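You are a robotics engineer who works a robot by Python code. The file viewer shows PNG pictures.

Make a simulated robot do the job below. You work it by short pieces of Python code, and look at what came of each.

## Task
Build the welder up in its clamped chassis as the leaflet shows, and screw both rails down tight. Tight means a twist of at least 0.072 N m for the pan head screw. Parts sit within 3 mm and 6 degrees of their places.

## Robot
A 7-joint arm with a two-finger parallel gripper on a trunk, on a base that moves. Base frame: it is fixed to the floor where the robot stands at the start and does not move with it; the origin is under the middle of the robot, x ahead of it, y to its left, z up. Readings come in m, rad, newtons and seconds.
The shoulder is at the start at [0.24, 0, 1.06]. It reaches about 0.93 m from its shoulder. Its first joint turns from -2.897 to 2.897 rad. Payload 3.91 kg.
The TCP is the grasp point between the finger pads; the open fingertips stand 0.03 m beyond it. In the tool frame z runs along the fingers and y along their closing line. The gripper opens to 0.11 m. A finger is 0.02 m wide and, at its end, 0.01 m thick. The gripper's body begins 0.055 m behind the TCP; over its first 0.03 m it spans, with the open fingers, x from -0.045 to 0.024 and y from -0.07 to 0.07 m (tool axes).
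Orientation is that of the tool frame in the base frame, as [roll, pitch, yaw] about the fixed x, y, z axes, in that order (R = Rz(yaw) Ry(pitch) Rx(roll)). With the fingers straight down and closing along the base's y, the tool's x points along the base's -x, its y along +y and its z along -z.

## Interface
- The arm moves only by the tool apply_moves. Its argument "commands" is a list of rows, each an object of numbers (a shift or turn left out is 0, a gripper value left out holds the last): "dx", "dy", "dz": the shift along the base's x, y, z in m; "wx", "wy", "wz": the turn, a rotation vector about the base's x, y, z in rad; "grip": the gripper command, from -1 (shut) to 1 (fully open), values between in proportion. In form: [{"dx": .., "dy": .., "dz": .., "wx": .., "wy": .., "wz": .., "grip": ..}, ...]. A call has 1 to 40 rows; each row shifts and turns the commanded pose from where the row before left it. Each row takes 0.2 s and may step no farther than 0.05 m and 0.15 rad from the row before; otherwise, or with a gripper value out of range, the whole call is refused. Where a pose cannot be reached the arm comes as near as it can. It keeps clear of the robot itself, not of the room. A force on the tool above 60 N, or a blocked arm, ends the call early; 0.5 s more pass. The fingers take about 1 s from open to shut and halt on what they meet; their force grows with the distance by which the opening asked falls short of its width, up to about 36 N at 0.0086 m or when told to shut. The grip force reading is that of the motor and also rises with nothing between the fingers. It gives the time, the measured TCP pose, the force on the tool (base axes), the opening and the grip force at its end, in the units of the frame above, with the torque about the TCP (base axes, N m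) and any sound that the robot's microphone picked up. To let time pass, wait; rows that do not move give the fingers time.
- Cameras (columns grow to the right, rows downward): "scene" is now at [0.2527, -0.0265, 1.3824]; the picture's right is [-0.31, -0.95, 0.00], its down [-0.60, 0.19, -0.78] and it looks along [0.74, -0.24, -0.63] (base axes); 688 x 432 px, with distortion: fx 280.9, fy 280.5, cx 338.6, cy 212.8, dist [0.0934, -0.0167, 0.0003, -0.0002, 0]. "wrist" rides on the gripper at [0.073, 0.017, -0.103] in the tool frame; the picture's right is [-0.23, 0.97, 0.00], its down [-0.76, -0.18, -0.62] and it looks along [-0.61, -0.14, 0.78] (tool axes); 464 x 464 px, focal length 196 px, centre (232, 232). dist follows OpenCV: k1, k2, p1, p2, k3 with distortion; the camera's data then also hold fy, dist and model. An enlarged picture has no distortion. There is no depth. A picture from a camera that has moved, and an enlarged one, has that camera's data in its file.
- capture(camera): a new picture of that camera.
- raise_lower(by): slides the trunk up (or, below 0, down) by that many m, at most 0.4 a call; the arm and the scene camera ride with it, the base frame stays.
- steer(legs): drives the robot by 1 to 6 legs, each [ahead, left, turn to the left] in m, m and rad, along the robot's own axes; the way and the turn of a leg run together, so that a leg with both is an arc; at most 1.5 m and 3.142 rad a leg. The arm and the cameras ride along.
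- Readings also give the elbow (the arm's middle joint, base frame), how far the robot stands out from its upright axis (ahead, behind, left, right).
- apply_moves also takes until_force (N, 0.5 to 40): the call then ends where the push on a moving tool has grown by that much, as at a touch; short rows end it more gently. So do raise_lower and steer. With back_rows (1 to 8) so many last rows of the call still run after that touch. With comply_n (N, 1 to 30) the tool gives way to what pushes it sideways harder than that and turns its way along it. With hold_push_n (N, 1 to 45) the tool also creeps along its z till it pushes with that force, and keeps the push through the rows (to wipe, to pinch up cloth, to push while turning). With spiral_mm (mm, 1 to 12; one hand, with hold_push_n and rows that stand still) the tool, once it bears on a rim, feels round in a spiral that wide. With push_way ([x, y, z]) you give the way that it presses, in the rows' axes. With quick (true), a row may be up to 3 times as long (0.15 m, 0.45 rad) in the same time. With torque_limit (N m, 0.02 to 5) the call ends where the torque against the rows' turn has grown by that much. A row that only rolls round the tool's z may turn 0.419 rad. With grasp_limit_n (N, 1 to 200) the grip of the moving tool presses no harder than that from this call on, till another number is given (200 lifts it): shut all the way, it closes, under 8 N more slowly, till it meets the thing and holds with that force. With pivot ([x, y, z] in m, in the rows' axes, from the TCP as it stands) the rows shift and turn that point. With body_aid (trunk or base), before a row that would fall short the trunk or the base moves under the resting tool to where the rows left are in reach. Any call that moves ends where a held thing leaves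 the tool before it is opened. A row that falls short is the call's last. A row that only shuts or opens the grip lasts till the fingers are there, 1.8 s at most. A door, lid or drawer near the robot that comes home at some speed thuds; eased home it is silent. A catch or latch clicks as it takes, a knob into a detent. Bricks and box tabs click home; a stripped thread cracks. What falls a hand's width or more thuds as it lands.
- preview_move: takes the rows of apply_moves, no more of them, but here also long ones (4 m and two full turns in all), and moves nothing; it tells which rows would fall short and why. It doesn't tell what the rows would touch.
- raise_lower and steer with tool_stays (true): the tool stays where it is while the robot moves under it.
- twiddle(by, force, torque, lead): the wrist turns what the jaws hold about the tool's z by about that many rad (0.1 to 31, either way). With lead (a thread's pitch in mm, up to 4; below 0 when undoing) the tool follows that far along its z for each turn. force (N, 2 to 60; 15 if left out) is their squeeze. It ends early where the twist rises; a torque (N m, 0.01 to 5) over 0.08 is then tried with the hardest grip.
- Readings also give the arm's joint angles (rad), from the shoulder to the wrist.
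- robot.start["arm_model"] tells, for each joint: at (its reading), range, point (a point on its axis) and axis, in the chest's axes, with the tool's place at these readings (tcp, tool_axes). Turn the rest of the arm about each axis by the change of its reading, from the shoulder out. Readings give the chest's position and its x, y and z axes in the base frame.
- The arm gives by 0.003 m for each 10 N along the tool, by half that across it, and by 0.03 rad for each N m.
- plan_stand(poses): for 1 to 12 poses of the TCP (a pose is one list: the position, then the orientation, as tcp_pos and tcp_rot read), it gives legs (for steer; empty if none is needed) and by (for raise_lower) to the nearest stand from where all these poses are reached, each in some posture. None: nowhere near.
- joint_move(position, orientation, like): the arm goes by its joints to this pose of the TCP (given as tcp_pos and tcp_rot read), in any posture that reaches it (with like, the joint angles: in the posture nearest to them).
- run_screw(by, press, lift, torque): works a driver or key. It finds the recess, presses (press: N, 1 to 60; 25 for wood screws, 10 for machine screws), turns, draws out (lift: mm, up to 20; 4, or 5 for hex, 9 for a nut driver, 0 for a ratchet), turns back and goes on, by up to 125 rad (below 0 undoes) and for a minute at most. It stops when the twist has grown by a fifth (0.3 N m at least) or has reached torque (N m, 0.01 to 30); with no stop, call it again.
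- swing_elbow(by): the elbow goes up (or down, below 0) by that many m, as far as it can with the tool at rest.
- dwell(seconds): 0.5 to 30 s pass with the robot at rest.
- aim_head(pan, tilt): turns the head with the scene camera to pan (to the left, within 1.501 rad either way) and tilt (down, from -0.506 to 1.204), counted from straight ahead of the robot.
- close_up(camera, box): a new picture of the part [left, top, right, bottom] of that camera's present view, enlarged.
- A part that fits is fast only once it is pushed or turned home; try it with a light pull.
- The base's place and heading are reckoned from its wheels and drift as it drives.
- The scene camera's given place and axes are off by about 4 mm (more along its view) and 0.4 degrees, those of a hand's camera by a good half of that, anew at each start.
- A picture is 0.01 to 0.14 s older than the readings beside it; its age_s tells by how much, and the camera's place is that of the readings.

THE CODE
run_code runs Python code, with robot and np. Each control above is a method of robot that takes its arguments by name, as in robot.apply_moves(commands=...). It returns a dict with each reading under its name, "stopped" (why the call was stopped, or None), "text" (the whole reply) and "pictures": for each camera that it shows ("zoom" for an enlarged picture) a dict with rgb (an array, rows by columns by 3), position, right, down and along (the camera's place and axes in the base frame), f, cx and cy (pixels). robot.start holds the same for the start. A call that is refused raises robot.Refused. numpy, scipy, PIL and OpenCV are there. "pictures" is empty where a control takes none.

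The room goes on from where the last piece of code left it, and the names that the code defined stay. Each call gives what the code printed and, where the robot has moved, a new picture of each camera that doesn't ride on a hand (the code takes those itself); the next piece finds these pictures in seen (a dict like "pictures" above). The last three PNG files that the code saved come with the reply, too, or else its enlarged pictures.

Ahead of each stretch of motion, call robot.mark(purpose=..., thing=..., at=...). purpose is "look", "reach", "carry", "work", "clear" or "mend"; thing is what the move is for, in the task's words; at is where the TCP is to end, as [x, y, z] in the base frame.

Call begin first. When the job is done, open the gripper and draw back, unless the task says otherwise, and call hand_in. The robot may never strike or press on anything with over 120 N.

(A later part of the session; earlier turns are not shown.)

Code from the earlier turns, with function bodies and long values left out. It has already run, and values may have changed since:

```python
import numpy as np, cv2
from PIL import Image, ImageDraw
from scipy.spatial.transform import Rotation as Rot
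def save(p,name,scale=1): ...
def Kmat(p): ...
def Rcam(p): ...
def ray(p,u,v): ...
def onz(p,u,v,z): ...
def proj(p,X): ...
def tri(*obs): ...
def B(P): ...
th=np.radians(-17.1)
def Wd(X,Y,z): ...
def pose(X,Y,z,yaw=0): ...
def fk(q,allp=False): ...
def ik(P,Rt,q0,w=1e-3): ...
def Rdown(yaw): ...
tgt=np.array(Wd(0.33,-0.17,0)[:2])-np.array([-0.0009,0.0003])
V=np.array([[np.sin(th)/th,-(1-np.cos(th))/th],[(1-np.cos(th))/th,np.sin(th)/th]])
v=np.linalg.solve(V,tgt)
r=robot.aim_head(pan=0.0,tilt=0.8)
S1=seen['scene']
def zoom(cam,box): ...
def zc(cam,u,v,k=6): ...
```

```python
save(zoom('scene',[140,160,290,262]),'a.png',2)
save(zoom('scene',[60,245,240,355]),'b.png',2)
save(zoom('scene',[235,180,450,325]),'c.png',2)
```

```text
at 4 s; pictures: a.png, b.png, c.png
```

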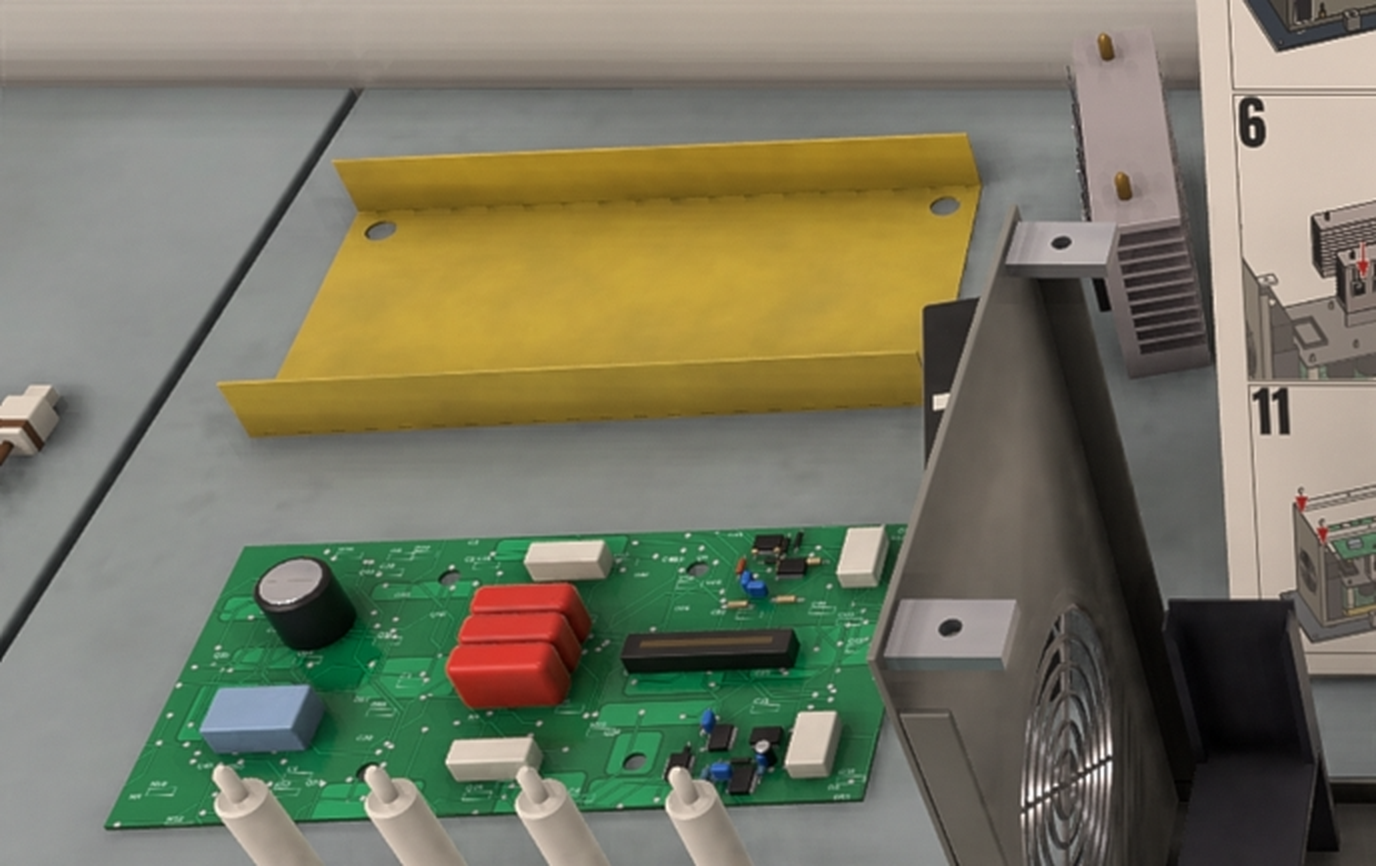

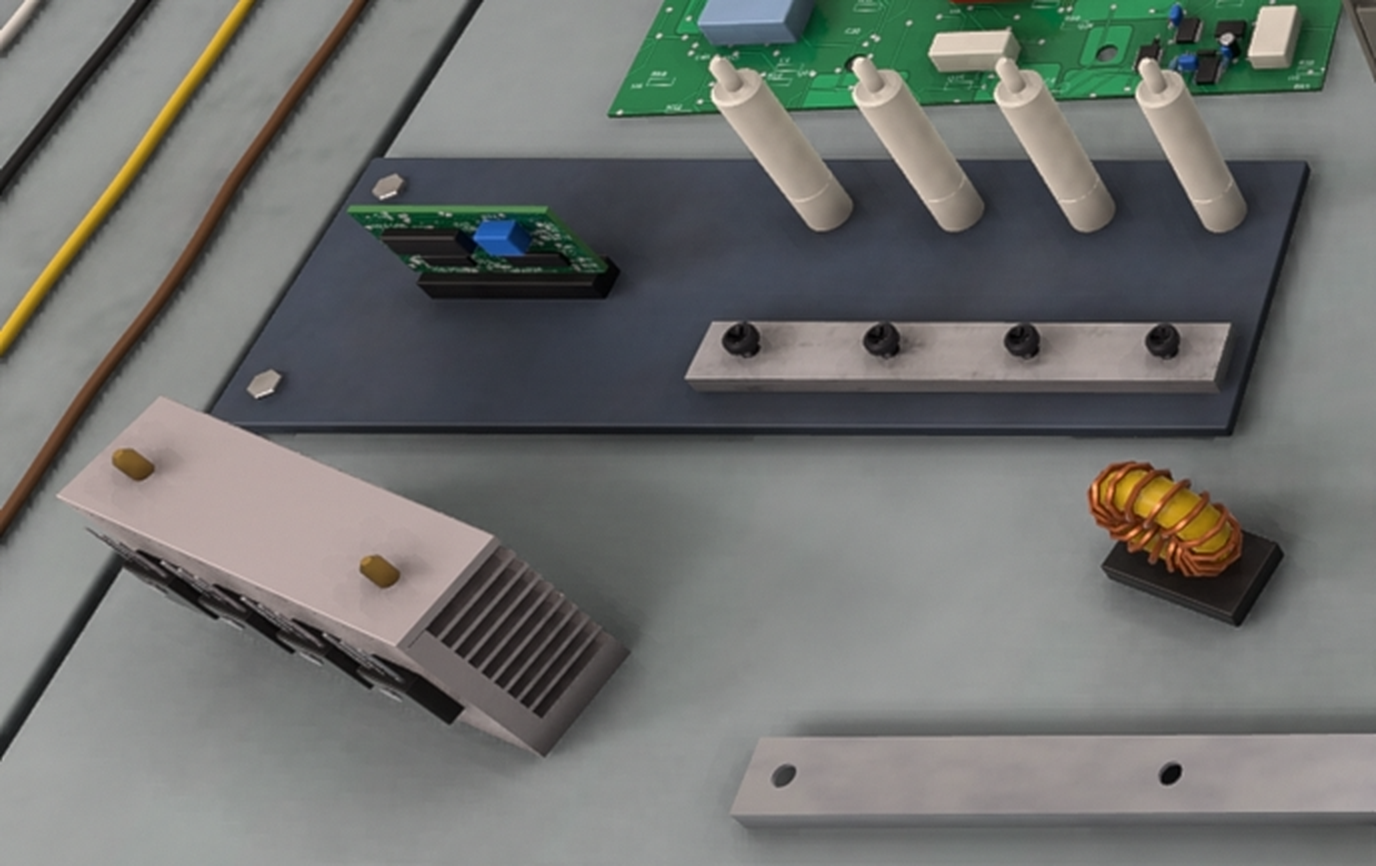

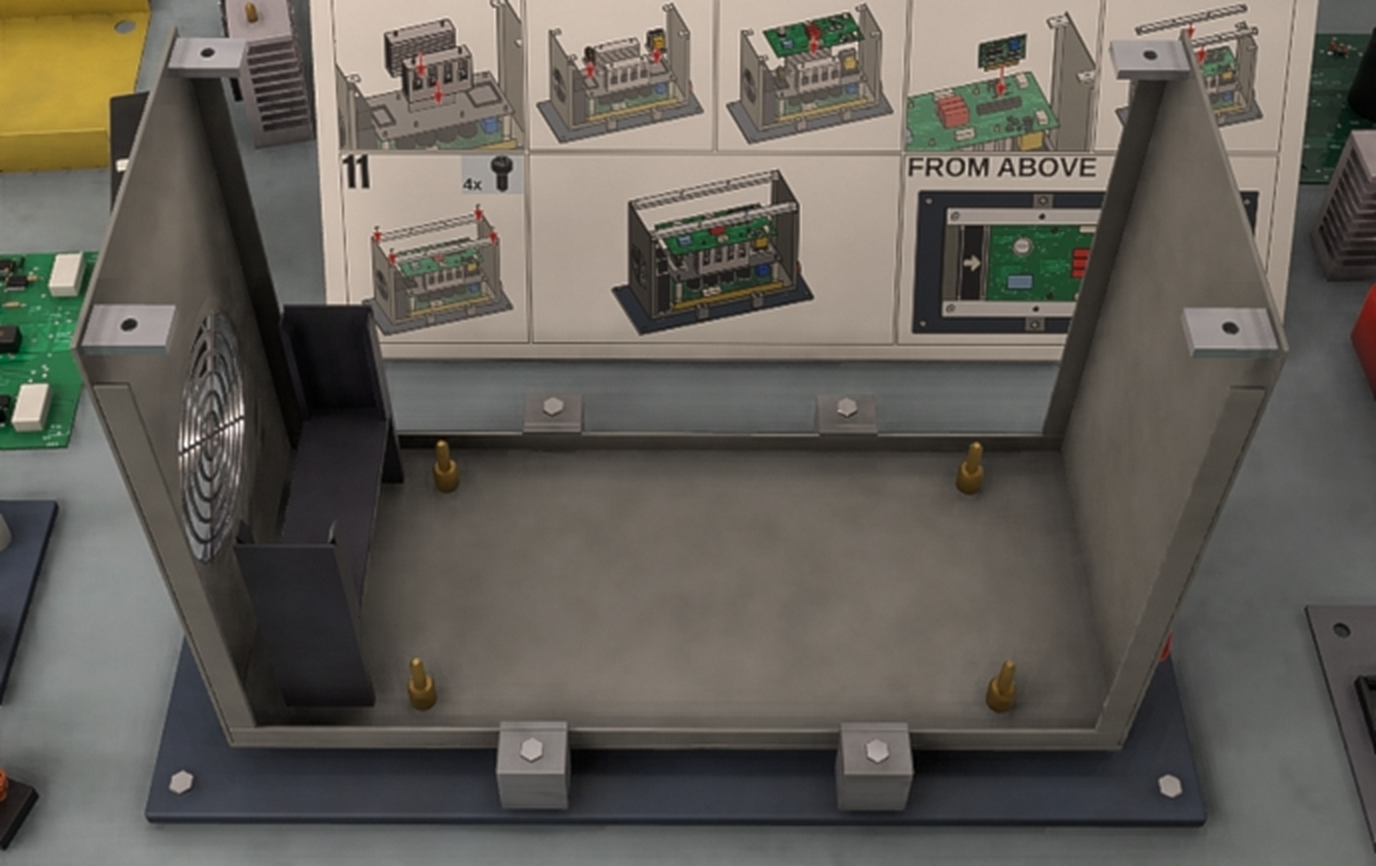

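```python
W1=robot.capture(camera='wrist')['pictures']['wrist']; save(W1,'a.png',2)
save(zoom('wrist',[0,70,200,270]),'b.png',2)
save(zoom('wrist',[150,70,350,270]),'c.png',2)
```

```text
at 4 s; pictures: a.png, b.png, c.png
```

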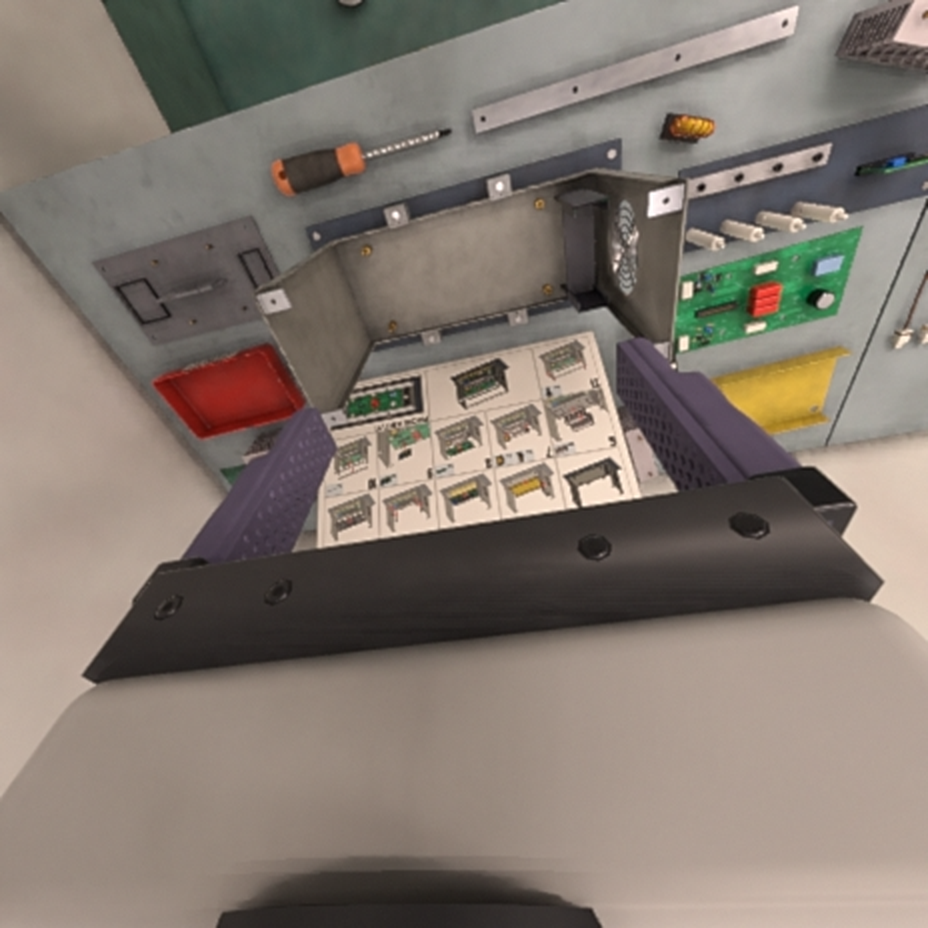

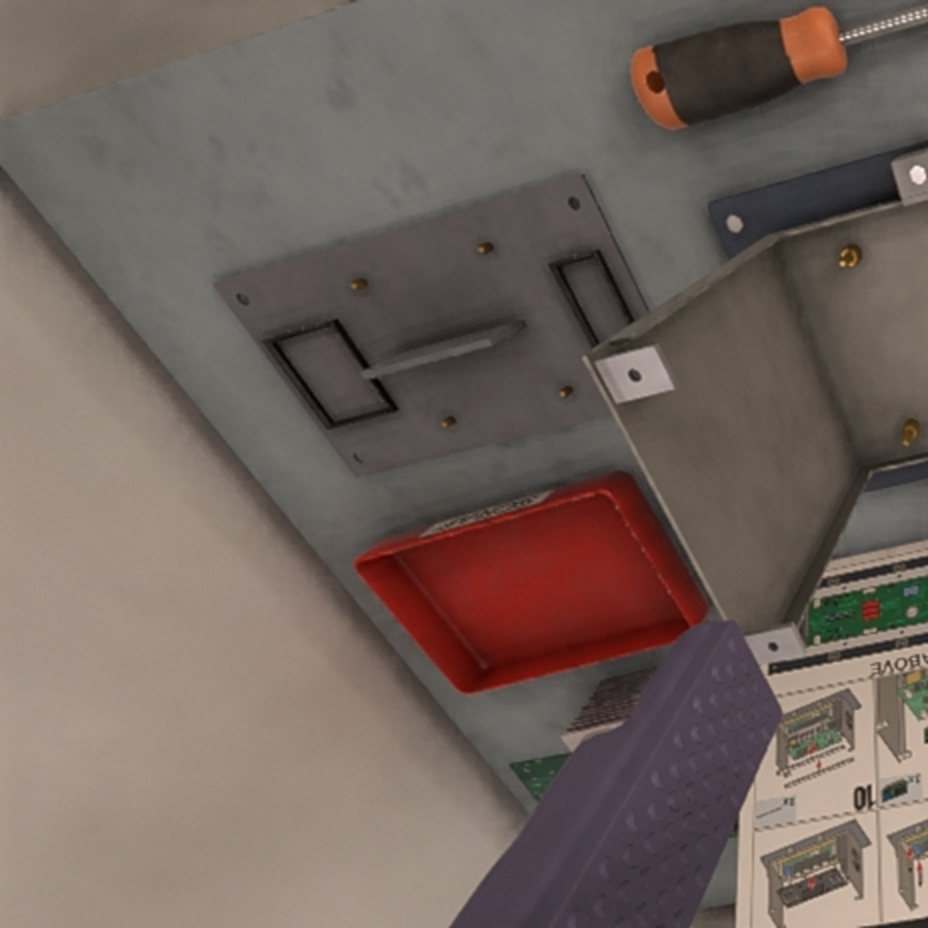

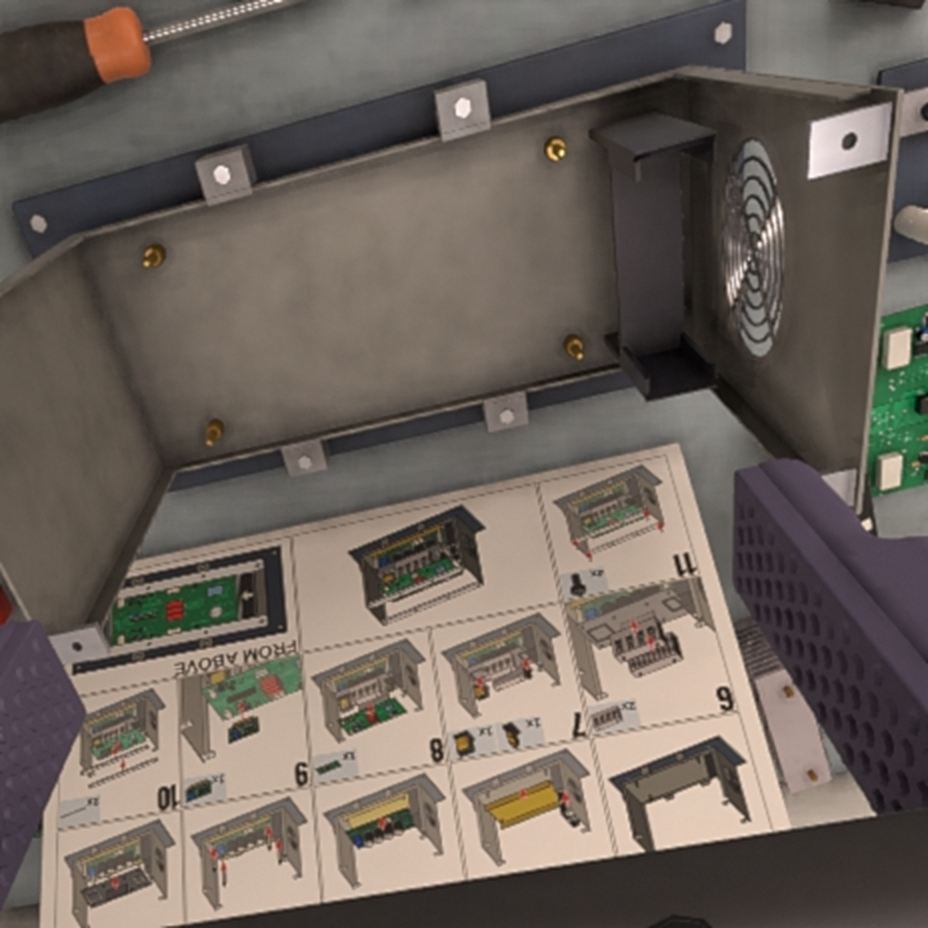

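```python
import time, pickle
lib3=r'''
def zoom(cam,box):
    return robot.close_up(camera=cam,box=[float(b) for b in box])['pictures']['zoom']
def hires(cam,box=None,k=5):
    """mosaic of enlarged pictures, as one pinhole picture with k times the focal length"""
    W,H=(688,432) if cam=='scene' else (464,464)
    if box is None: box=[0,0,W,H]
    tw,th_=W/k,H/k
    nx=max(1,int(np.ceil((box[2]-box[0])/(tw*0.9)-0.11))); ny=max(1,int(np.ceil((box[3]-box[1])/(th_*0.9)-0.11)))
    xs=np.linspace(box[0],box[2]-tw,nx) if nx>1 else [(box[0]+box[2]-tw)/2]
    ys=np.linspace(box[1],box[3]-th_,ny) if ny>1 else [(box[1]+box[3]-th_)/2]
    T=[]
    for y in ys:
        for x in xs:
            x=min(max(x,0),W-tw); y=min(max(y,0),H-th_)
            T.append(zoom(cam,[x,y,x+tw,y+th_]))
    F=float(np.median([t['f'] for t in T]))
    ext=np.array([[(0-t['cx'])/t['f'],(0-t['cy'])/t['f'],(t['rgb'].shape[1]-t['cx'])/t['f'],(t['rgb'].shape[0]-t['cy'])/t['f']] for t in T])*F
    x0,y0=np.floor(ext[:,0].min()),np.floor(ext[:,1].min()); x1,y1=ext[:,2].max(),ext[:,3].max()
    Wo,Ho=int(x1-x0),int(y1-y0); acc=np.zeros((Ho,Wo,3),np.float32); ws=np.zeros((Ho,Wo),np.float32)
    for t in T:
        s=F/t['f']; h,w=t['rgb'].shape[:2]
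        M=np.array([[s,0,-x0-s*t['cx']],[0,s,-y0-s*t['cy']]])
        wy=np.minimum(np.arange(h)+.5,h-.5-np.arange(h)); wx=np.minimum(np.arange(w)+.5,w-.5-np.arange(w))
        wt=np.clip(np.minimum(wy[:,None],wx[None,:])-1.4,0,15).astype(np.float32)
        im=cv2.warpAffine(np.asarray(t['rgb'],np.float32),M,(Wo,Ho),flags=cv2.INTER_CUBIC,borderMode=cv2.BORDER_REPLICATE)
        ww=cv2.warpAffine(wt,M,(Wo,Ho)); acc+=im*ww[...,None]; ws+=ww
    out={k_:T[0][k_] for k_ in('position','right','down','along')}
    out.update(rgb=np.clip(acc/np.maximum(ws,1e-6)[...,None],0,255).astype(np.uint8),f=F,cx=-x0,cy=-y0,cam=cam)
    return out
'''
open('lib3.py','w').write(lib3); exec(lib3)
t=time.time(); z1=zoom('scene',[300,200,300+688/5,200+432/5]); print(time.time()-t, z1['f'],z1['cx'],z1['cy'],z1['rgb'].shape)
t=time.time(); HS1=hires('scene',[50,110,580,400],5); print(time.time()-t,HS1['rgb'].shape)
t=time.time(); HW1=hires('wrist',[0,0,464,340],5); print(time.time()-t,HW1['rgb'].shape)
save(HS1,'a.png',0.5); save(HW1,'b.png',0.5)
```

```text
0.4549720287322998 1416.4 194.3 64.3 (433, 688, 3)
10.174888849258423 (1445, 2584, 3)
9.664660692214966 (1700, 2320, 3)
at 4 s; pictures: a.png, b.png
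```

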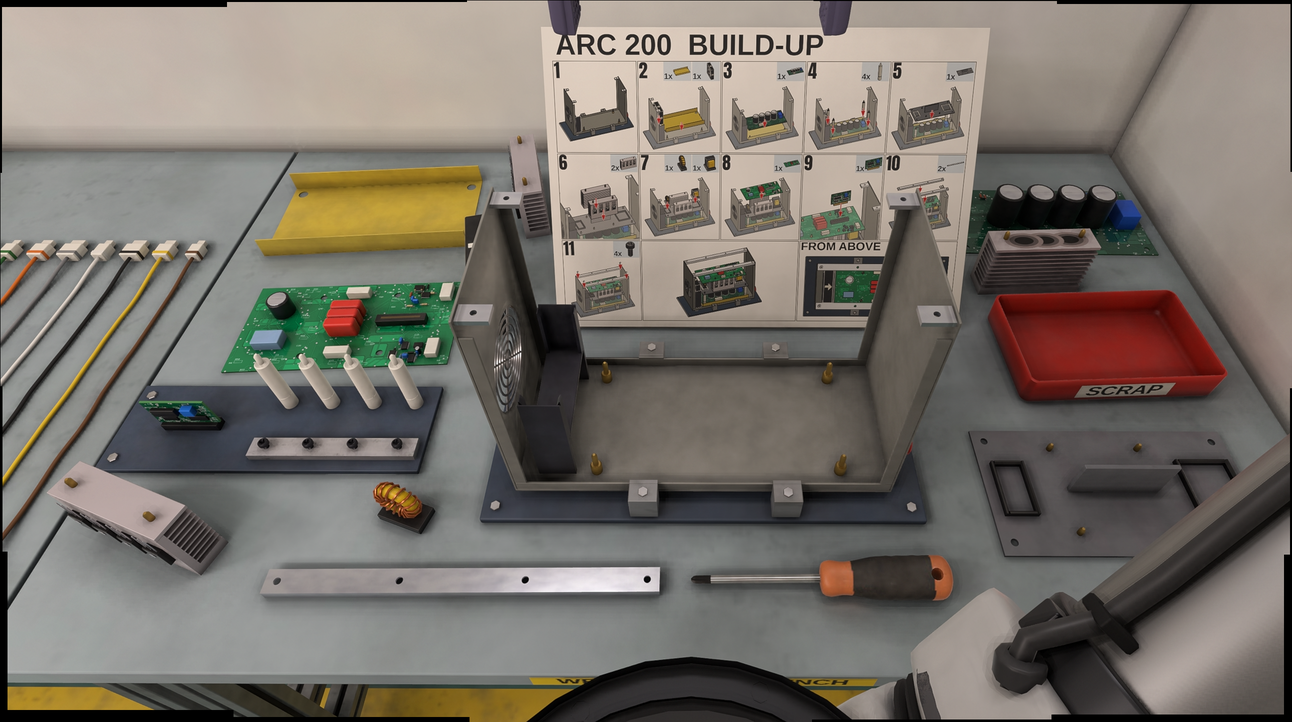

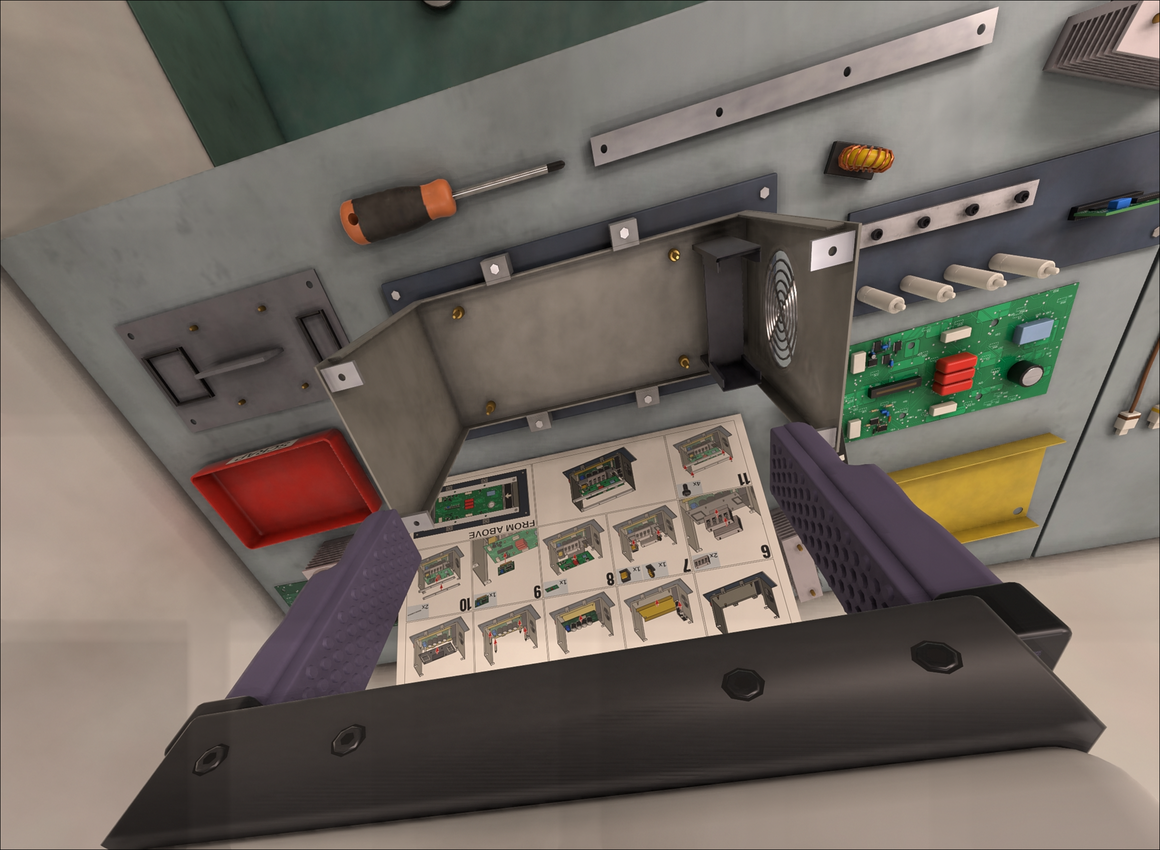

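```python
pts=dict(tabFL=((473,313),(833,251)),tabFR=((937,314),(342,377)),tabBR=((904,200),(417,523)),
jigFL=((495,506),(765,192)),jigFR=((911,507),(396,295)),clFL=((642,491),(624,232)),clFR=((788,492),(495,269)),clBL=((651,347),(648,399)),clBR=((775,347),(539,424)),
r1=((277,581),(981,29)),r2=((399,580),(847,72)),r3=((525,580),(719,112)),r4=((647,579),(604,149)),mFL=((1015,542),(309,284)),mBR=((1213,442),(193,422)),kitB=((151,395),(1156,233)),
stFL=((594,453),(676,257)),stFR=((843,454),(456,315)),stBL=((605,362),(687,366)),stBR=((829,363),(488,413)),cap=((279,299),(1030,376)),sp1=((258,354),(1058,270)),sp4=((394,354),(897,312)),yFL=((256,240),(1065,440)),yhBL=((303,195),(1018,511)))
P3={}
for n,(a,b) in pts.items():
    X,e=tri((HS1,a[0]*2,a[1]*2),(HW1,b[0]*2,b[1]*2)); P3[n]=X; print(n,X,e)
for a,b in (('tabFL','tabFR'),('jigFL','jigFR'),('clBL','clBR'),('r1','r4')):
    d=P3[a]-P3[b]; print(a,b,np.linalg.norm(d),np.degrees(np.arctan2(d[1],d[0]))-90)
```

```text
tabFL [ 0.8189 -0.2852  1.0281] [0.0014, 0.0014]
tabFR [ 0.7328 -0.5641  1.0282] [0.0004, 0.0004]
tabBR [ 0.8387 -0.5984  1.0252] [0.0001, 0.0001]
jigFL [ 0.8104 -0.2508  0.7972] [0.0018, 0.0018]
jigFR [ 0.7075 -0.5865  0.7964] [0.0003, 0.0003]
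clFL [ 0.7717 -0.3713  0.8279] [0.0006, 0.0006]
clFR [ 0.7379 -0.4847  0.8246] [0.0006, 0.0006]
clBL [ 0.9134 -0.4145  0.8235] [0.0007, 0.0007]
clBR [ 0.8783 -0.5281  0.8242] [0.0003, 0.0003]
r1 [ 0.7965 -0.0829  0.8008] [0.0022, 0.0022]
r2 [ 0.7698 -0.1738  0.7998] [0.0016, 0.0016]
r3 [ 0.7414 -0.2679  0.7986] [0.0012, 0.0012]
r4 [ 0.7146 -0.3593  0.7979] [0.001, 0.001]
mFL [ 0.6576 -0.6553  0.7917] [0.0004, 0.0004]
mBR [ 0.6856 -0.8837  0.788 ] [0.0005, 0.0005]
kitB [1.0197 0.0522 0.7951] [0.0024, 0.0024]
stFL [ 0.809  -0.3408  0.8407] [0.0006, 0.0006]
stFR [ 0.7487 -0.5352  0.8404] [0.0013, 0.0013]
stBL [ 0.8979 -0.3674  0.8388] [0.0013, 0.0013]
stBR [ 0.838  -0.5644  0.837 ] [0.0002, 0.0002]
cap [ 1.0927 -0.0621  0.8157] [0.0026, 0.0026]
sp1 [ 0.9658 -0.0811  0.8776] [0.0031, 0.0031]
sp4 [ 0.9388 -0.1921  0.8671] [0.0005, 0.0005]
yFL [ 1.1879 -0.0316  0.8207] [0.0025, 0.0025]
yhBL [ 1.2994 -0.0596  0.7877] [0.0028, 0.0028]
tabFL tabFR 0.29187524086084515 -17.145710763834657
jigFL jigFR 0.3510734299566173 -17.047313467403583
clBL clBR 0.11896572981360845 -17.1806010360217
r1 r4 0.2882894360110015 -16.500812621453235
at 4 s; pictures: none, as the robot has not moved
```

```python
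lib4=r'''
TH=np.radians(-17.1); OF=np.array([0.8288,-0.4418,0.])
RF=Rot.from_euler('z',TH).as_matrix()      # F -> base
def toF(P): return (np.array(P,float)-OF)@RF
def toB(P): return np.array(P,float)@RF.T+OF
def picF(p):
    q=dict(p); q['position']=toF(p['position'])
    for k in('right','down','along'): q[k]=np.array(p[k],float)@RF
    return q
def poseF(r):
    return toF(r['tcp_pos']), RF.T@Rot.from_euler('xyz',r['tcp_rot']).as_matrix()
def crop(p,X,half=60,scale=4,marks=None,grid=False):
    uv=proj(p,X) if len(X)==3 else np.array(X,float)
    u0,v0=int(round(uv[0]))-half,int(round(uv[1]))-half
    im=Image.fromarray(p['rgb']).crop((u0,v0,u0+2*half,v0+2*half)).resize((int(2*half*scale),int(2*half*scale)),Image.BICUBIC)
    d=ImageDraw.Draw(im)
    for M in (marks if marks is not None else []):
        m=proj(p,M) if len(M)==3 else M
        x,y=(m[0]+.5-u0)*scale,(m[1]+.5-v0)*scale
        for a,b in((3,8),(-3,-8)):
            d.line([x+a,y,x+b,y],fill=(255,0,255)); d.line([x,y+a,x,y+b],fill=(255,0,255))
    if grid:
        st=grid
        for u in range((u0//st+1)*st,u0+2*half,st):
            x=(u+.5-u0)*scale; d.line([x,0,x,8],fill=(255,255,0)); d.text((x+2,8),str(u),fill=(255,255,0))
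        for v in range((v0//st+1)*st,v0+2*half,st):
            y=(v+.5-v0)*scale; d.line([0,y,8,y],fill=(255,255,0)); d.text((10,y-5),str(v),fill=(255,255,0))
    return im
def sheet(ims,name,cols=4,labels=None):
    w=max(i.width for i in ims);h=max(i.height for i in ims);rows=(len(ims)+cols-1)//cols
    S=Image.new('RGB',(cols*(w+4),rows*(h+4)))
    for n,i in enumerate(ims):
        S.paste(i,((n%cols)*(w+4),(n//cols)*(h+4)))
        if labels: ImageDraw.Draw(S).text(((n%cols)*(w+4)+4,(n//cols)*(h+4)+h-14),str(labels[n]),fill=(0,255,255))
    S.save(name)
def orthoA(p,c,hx,hy,res,ex=(0,-1,0),ey=(-1,0,0)):
    """view of a plane through c; picture right = ex, down = ey"""
    nx,ny=int(round(2*hx/res))+1,int(round(2*hy/res))+1
    a=(np.arange(nx)-(nx-1)/2)*res;b=(np.arange(ny)-(ny-1)/2)*res
    G=np.array(c,float)+a[None,:,None]*np.array(ex,float)+b[:,None,None]*np.array(ey,float)
    C=(G-np.array(p['position']))@Rcam(p); zz=np.where(C[...,2]>1e-3,C[...,2],1e-6)
    u=(C[...,0]/zz*p['f']+p['cx']).astype(np.float32);v=(C[...,1]/zz*p['f']+p['cy']).astype(np.float32)
    return cv2.remap(p['rgb'],np.clip(u,-10,3e4),np.clip(v,-10,3e4),cv2.INTER_CUBIC)
def ortho(p,c,hx,hy,res,step=0.01,marks=None,ex=(0,-1,0),ey=(-1,0,0),gain=1.0,lines=False):
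    A_=orthoA(p,c,hx,hy,res,ex,ey); A_=np.clip(A_.astype(float)*gain,0,255).astype(np.uint8)
    im=Image.fromarray(A_); d=ImageDraw.Draw(im,'RGBA'); c=np.array(c,float);ex=np.array(ex,float);ey=np.array(ey,float)
    cx_,cy_=(im.width-1)/2,(im.height-1)/2
    if step:
        sx=ex[np.argmax(abs(ex))];sy=ey[np.argmax(abs(ey))]
        a0=c@ex;b0=c@ey
        for k in range(int(np.ceil((a0-hx)/step)),int(np.floor((a0+hx)/step))+1):
            x=cx_+(k*step-a0)/res; d.line([x,0,x,im.height if lines else 7],fill=(255,255,0,70 if lines else 255)); d.text((x+2,7),'%d'%round(k*step*1000*np.sign(sx)),fill=(255,255,0))
        for k in range(int(np.ceil((b0-hy)/step)),int(np.floor((b0+hy)/step))+1):
            y=cy_+(k*step-b0)/res; d.line([0,y,im.width if lines else 7,y],fill=(255,255,0,70 if lines else 255)); d.text((9,y-5),'%d'%round(k*step*1000*np.sign(sy)),fill=(255,255,0))
    for M in (marks if marks is not None else []):
        x=cx_+(np.array(M)-c)@ex/res;y=cy_+(np.array(M)-c)@ey/res
        for a,b in((3,8),(-3,-8)):
            d.line([x+a,y,x+b,y],fill=(255,0,255)); d.line([x,y+a,x,y+b],fill=(255,0,255))
    return im
'''
open('lib4.py','w').write(lib4); exec(lib4)
RAW={'S1':picF(HS1),'W1':picF(HW1)}
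last=r
TP,TR=poseF(r); print(TP,TR)
RAW['W1']['tcp']=(TP,TR)
for n,X in P3.items(): print(n,toF(X))
print('cam in tool',(RAW['W1']['position']-TP)@TR, (Rcam(RAW['W1']).T@TR))
g=0.1097/2
fm=[TP+TR@np.array([x,y,0.03]) for x in(-.01,.01) for y in(-g-0.01,-g,g,g+0.01)]
sheet([crop(RAW['W1'],TP+TR@np.array([0,s*g,0.02]),150,2.2,fm,50) for s in(-1,1)]+[crop(RAW['S1'],TP+TR@np.array([0,s*g,0.03]),75,4.4,fm,50) for s in(-1,1)],'a.png',2)
```

```text
[-0.0379  0.0028  1.2445] [[-1.     -0.0049  0.001 ]
 [-0.0049  1.      0.0006]
 [-0.001   0.0006 -1.    ]]
tabFL [-0.0555  0.1468  1.0281]
tabFR [-0.0558 -0.1451  1.0282]
tabBR [ 0.0555 -0.1467  1.0252]
jigFL [-0.0738  0.1771  0.7972]
jigFR [-0.0734 -0.174   0.7964]
clFL [-0.0753  0.0505  0.8279]
clFR [-0.0742 -0.0678  0.8246]
clBL [0.0728 0.051  0.8235]
clBR [ 0.0727 -0.068   0.8242]
r1 [-0.1364  0.3335  0.8008]
r2 [-0.1352  0.2388  0.7998]
r3 [-0.1346  0.1406  0.7986]
r4 [-0.1334  0.0453  0.7979]
mFL [-0.1009 -0.2543  0.7917]
mBR [-0.0069 -0.4645  0.788 ]
kitB [0.0372 0.5283 0.7951]
stFL [-0.0486  0.0907  0.8407]
stFR [-0.049  -0.1128  0.8404]
stBL [0.0442 0.0914 0.8388]
stBR [ 0.0448 -0.1145  0.837 ]
cap [0.1406 0.4405 0.8157]
sp1 [0.0249 0.3851 0.8776]
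sp4 [0.0317 0.271  0.8671]
yFL [0.2227 0.4976 0.8207]
yhBL [0.3374 0.5037 0.7877]
cam in tool [ 0.0734  0.0171 -0.1033] [[-0.2288  0.9735 -0.0009]
 [-0.7627 -0.1798 -0.6213]
 [-0.6049 -0.1415  0.7836]]
at 4 s; pictures: a.png
```

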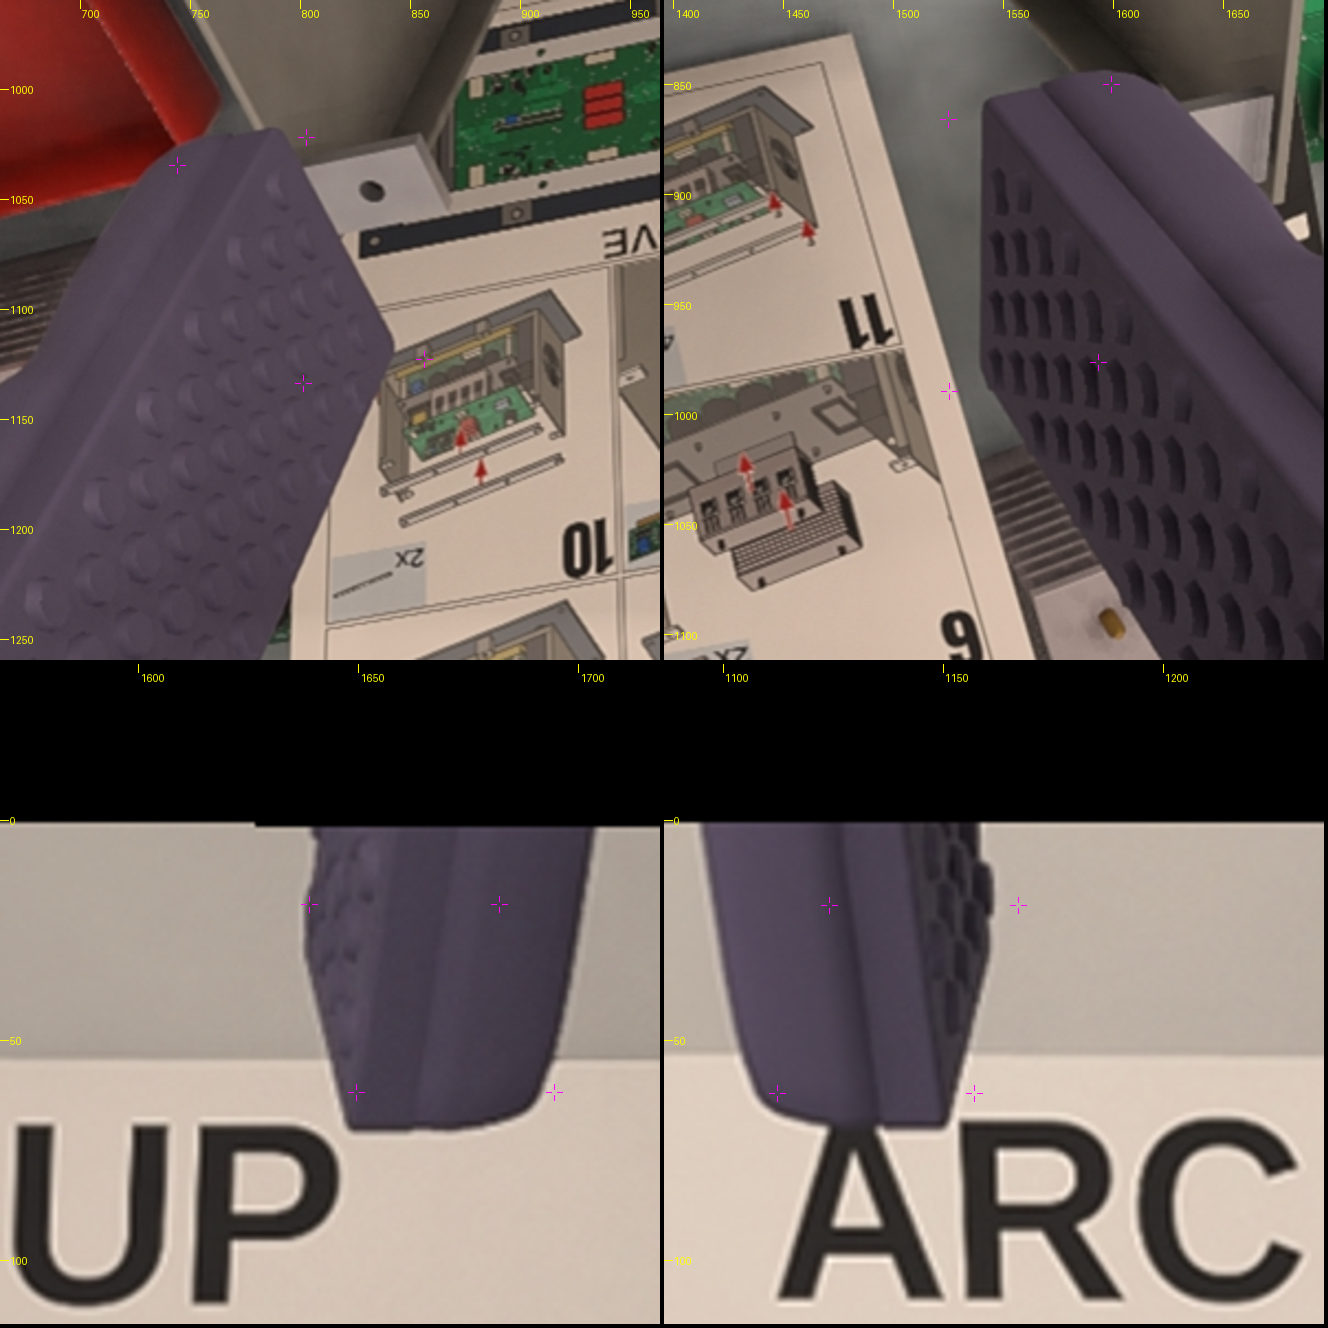

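```python
S,W=RAW['S1'],RAW['W1']
def T2(a,b): return tri((S,a[0]*2,a[1]*2),(W,b[0]*2,b[1]*2))
print('leaf BL',T2((560,328),(737,414)))
print('leaf 11/6 corner',T2((560,241),(748,486)), 'leaf 6/1',T2((557,153),(775,570)),'leaf 10/5 L',T2((884,153),(471,609)))
sheet([crop(S,(2*290,2*580),90,3.6,None,50),crop(S,(2*640,2*580),90,3.6,None,50),crop(W,(2*975,2*40),90,3.6,None,50),crop(W,(2*615,2*145),90,3.6,None,50)],'a.png',2)
sheet([crop(S,(2*555,2*390),200,2.2,None,50),crop(W,(2*735,2*310),200,2.2,None,50)],'b.png',2)
z=zoom('scene',[412,168,455,195]); save(z,'c.png',2)
```

```text
leaf BL (array([0.1262, 0.1509, 0.7856]), [0.0009, 0.0009])
leaf 11/6 corner (array([0.1778, 0.1449, 0.862 ]), [0.0016, 0.0016]) leaf 6/1 (array([0.2626, 0.1568, 0.9098]), [0.002, 0.002]) leaf 10/5 L (array([ 0.2053, -0.1723,  0.9542]), [0.0006, 0.0006])
at 4 s; pictures: a.png, b.png, c.png
```

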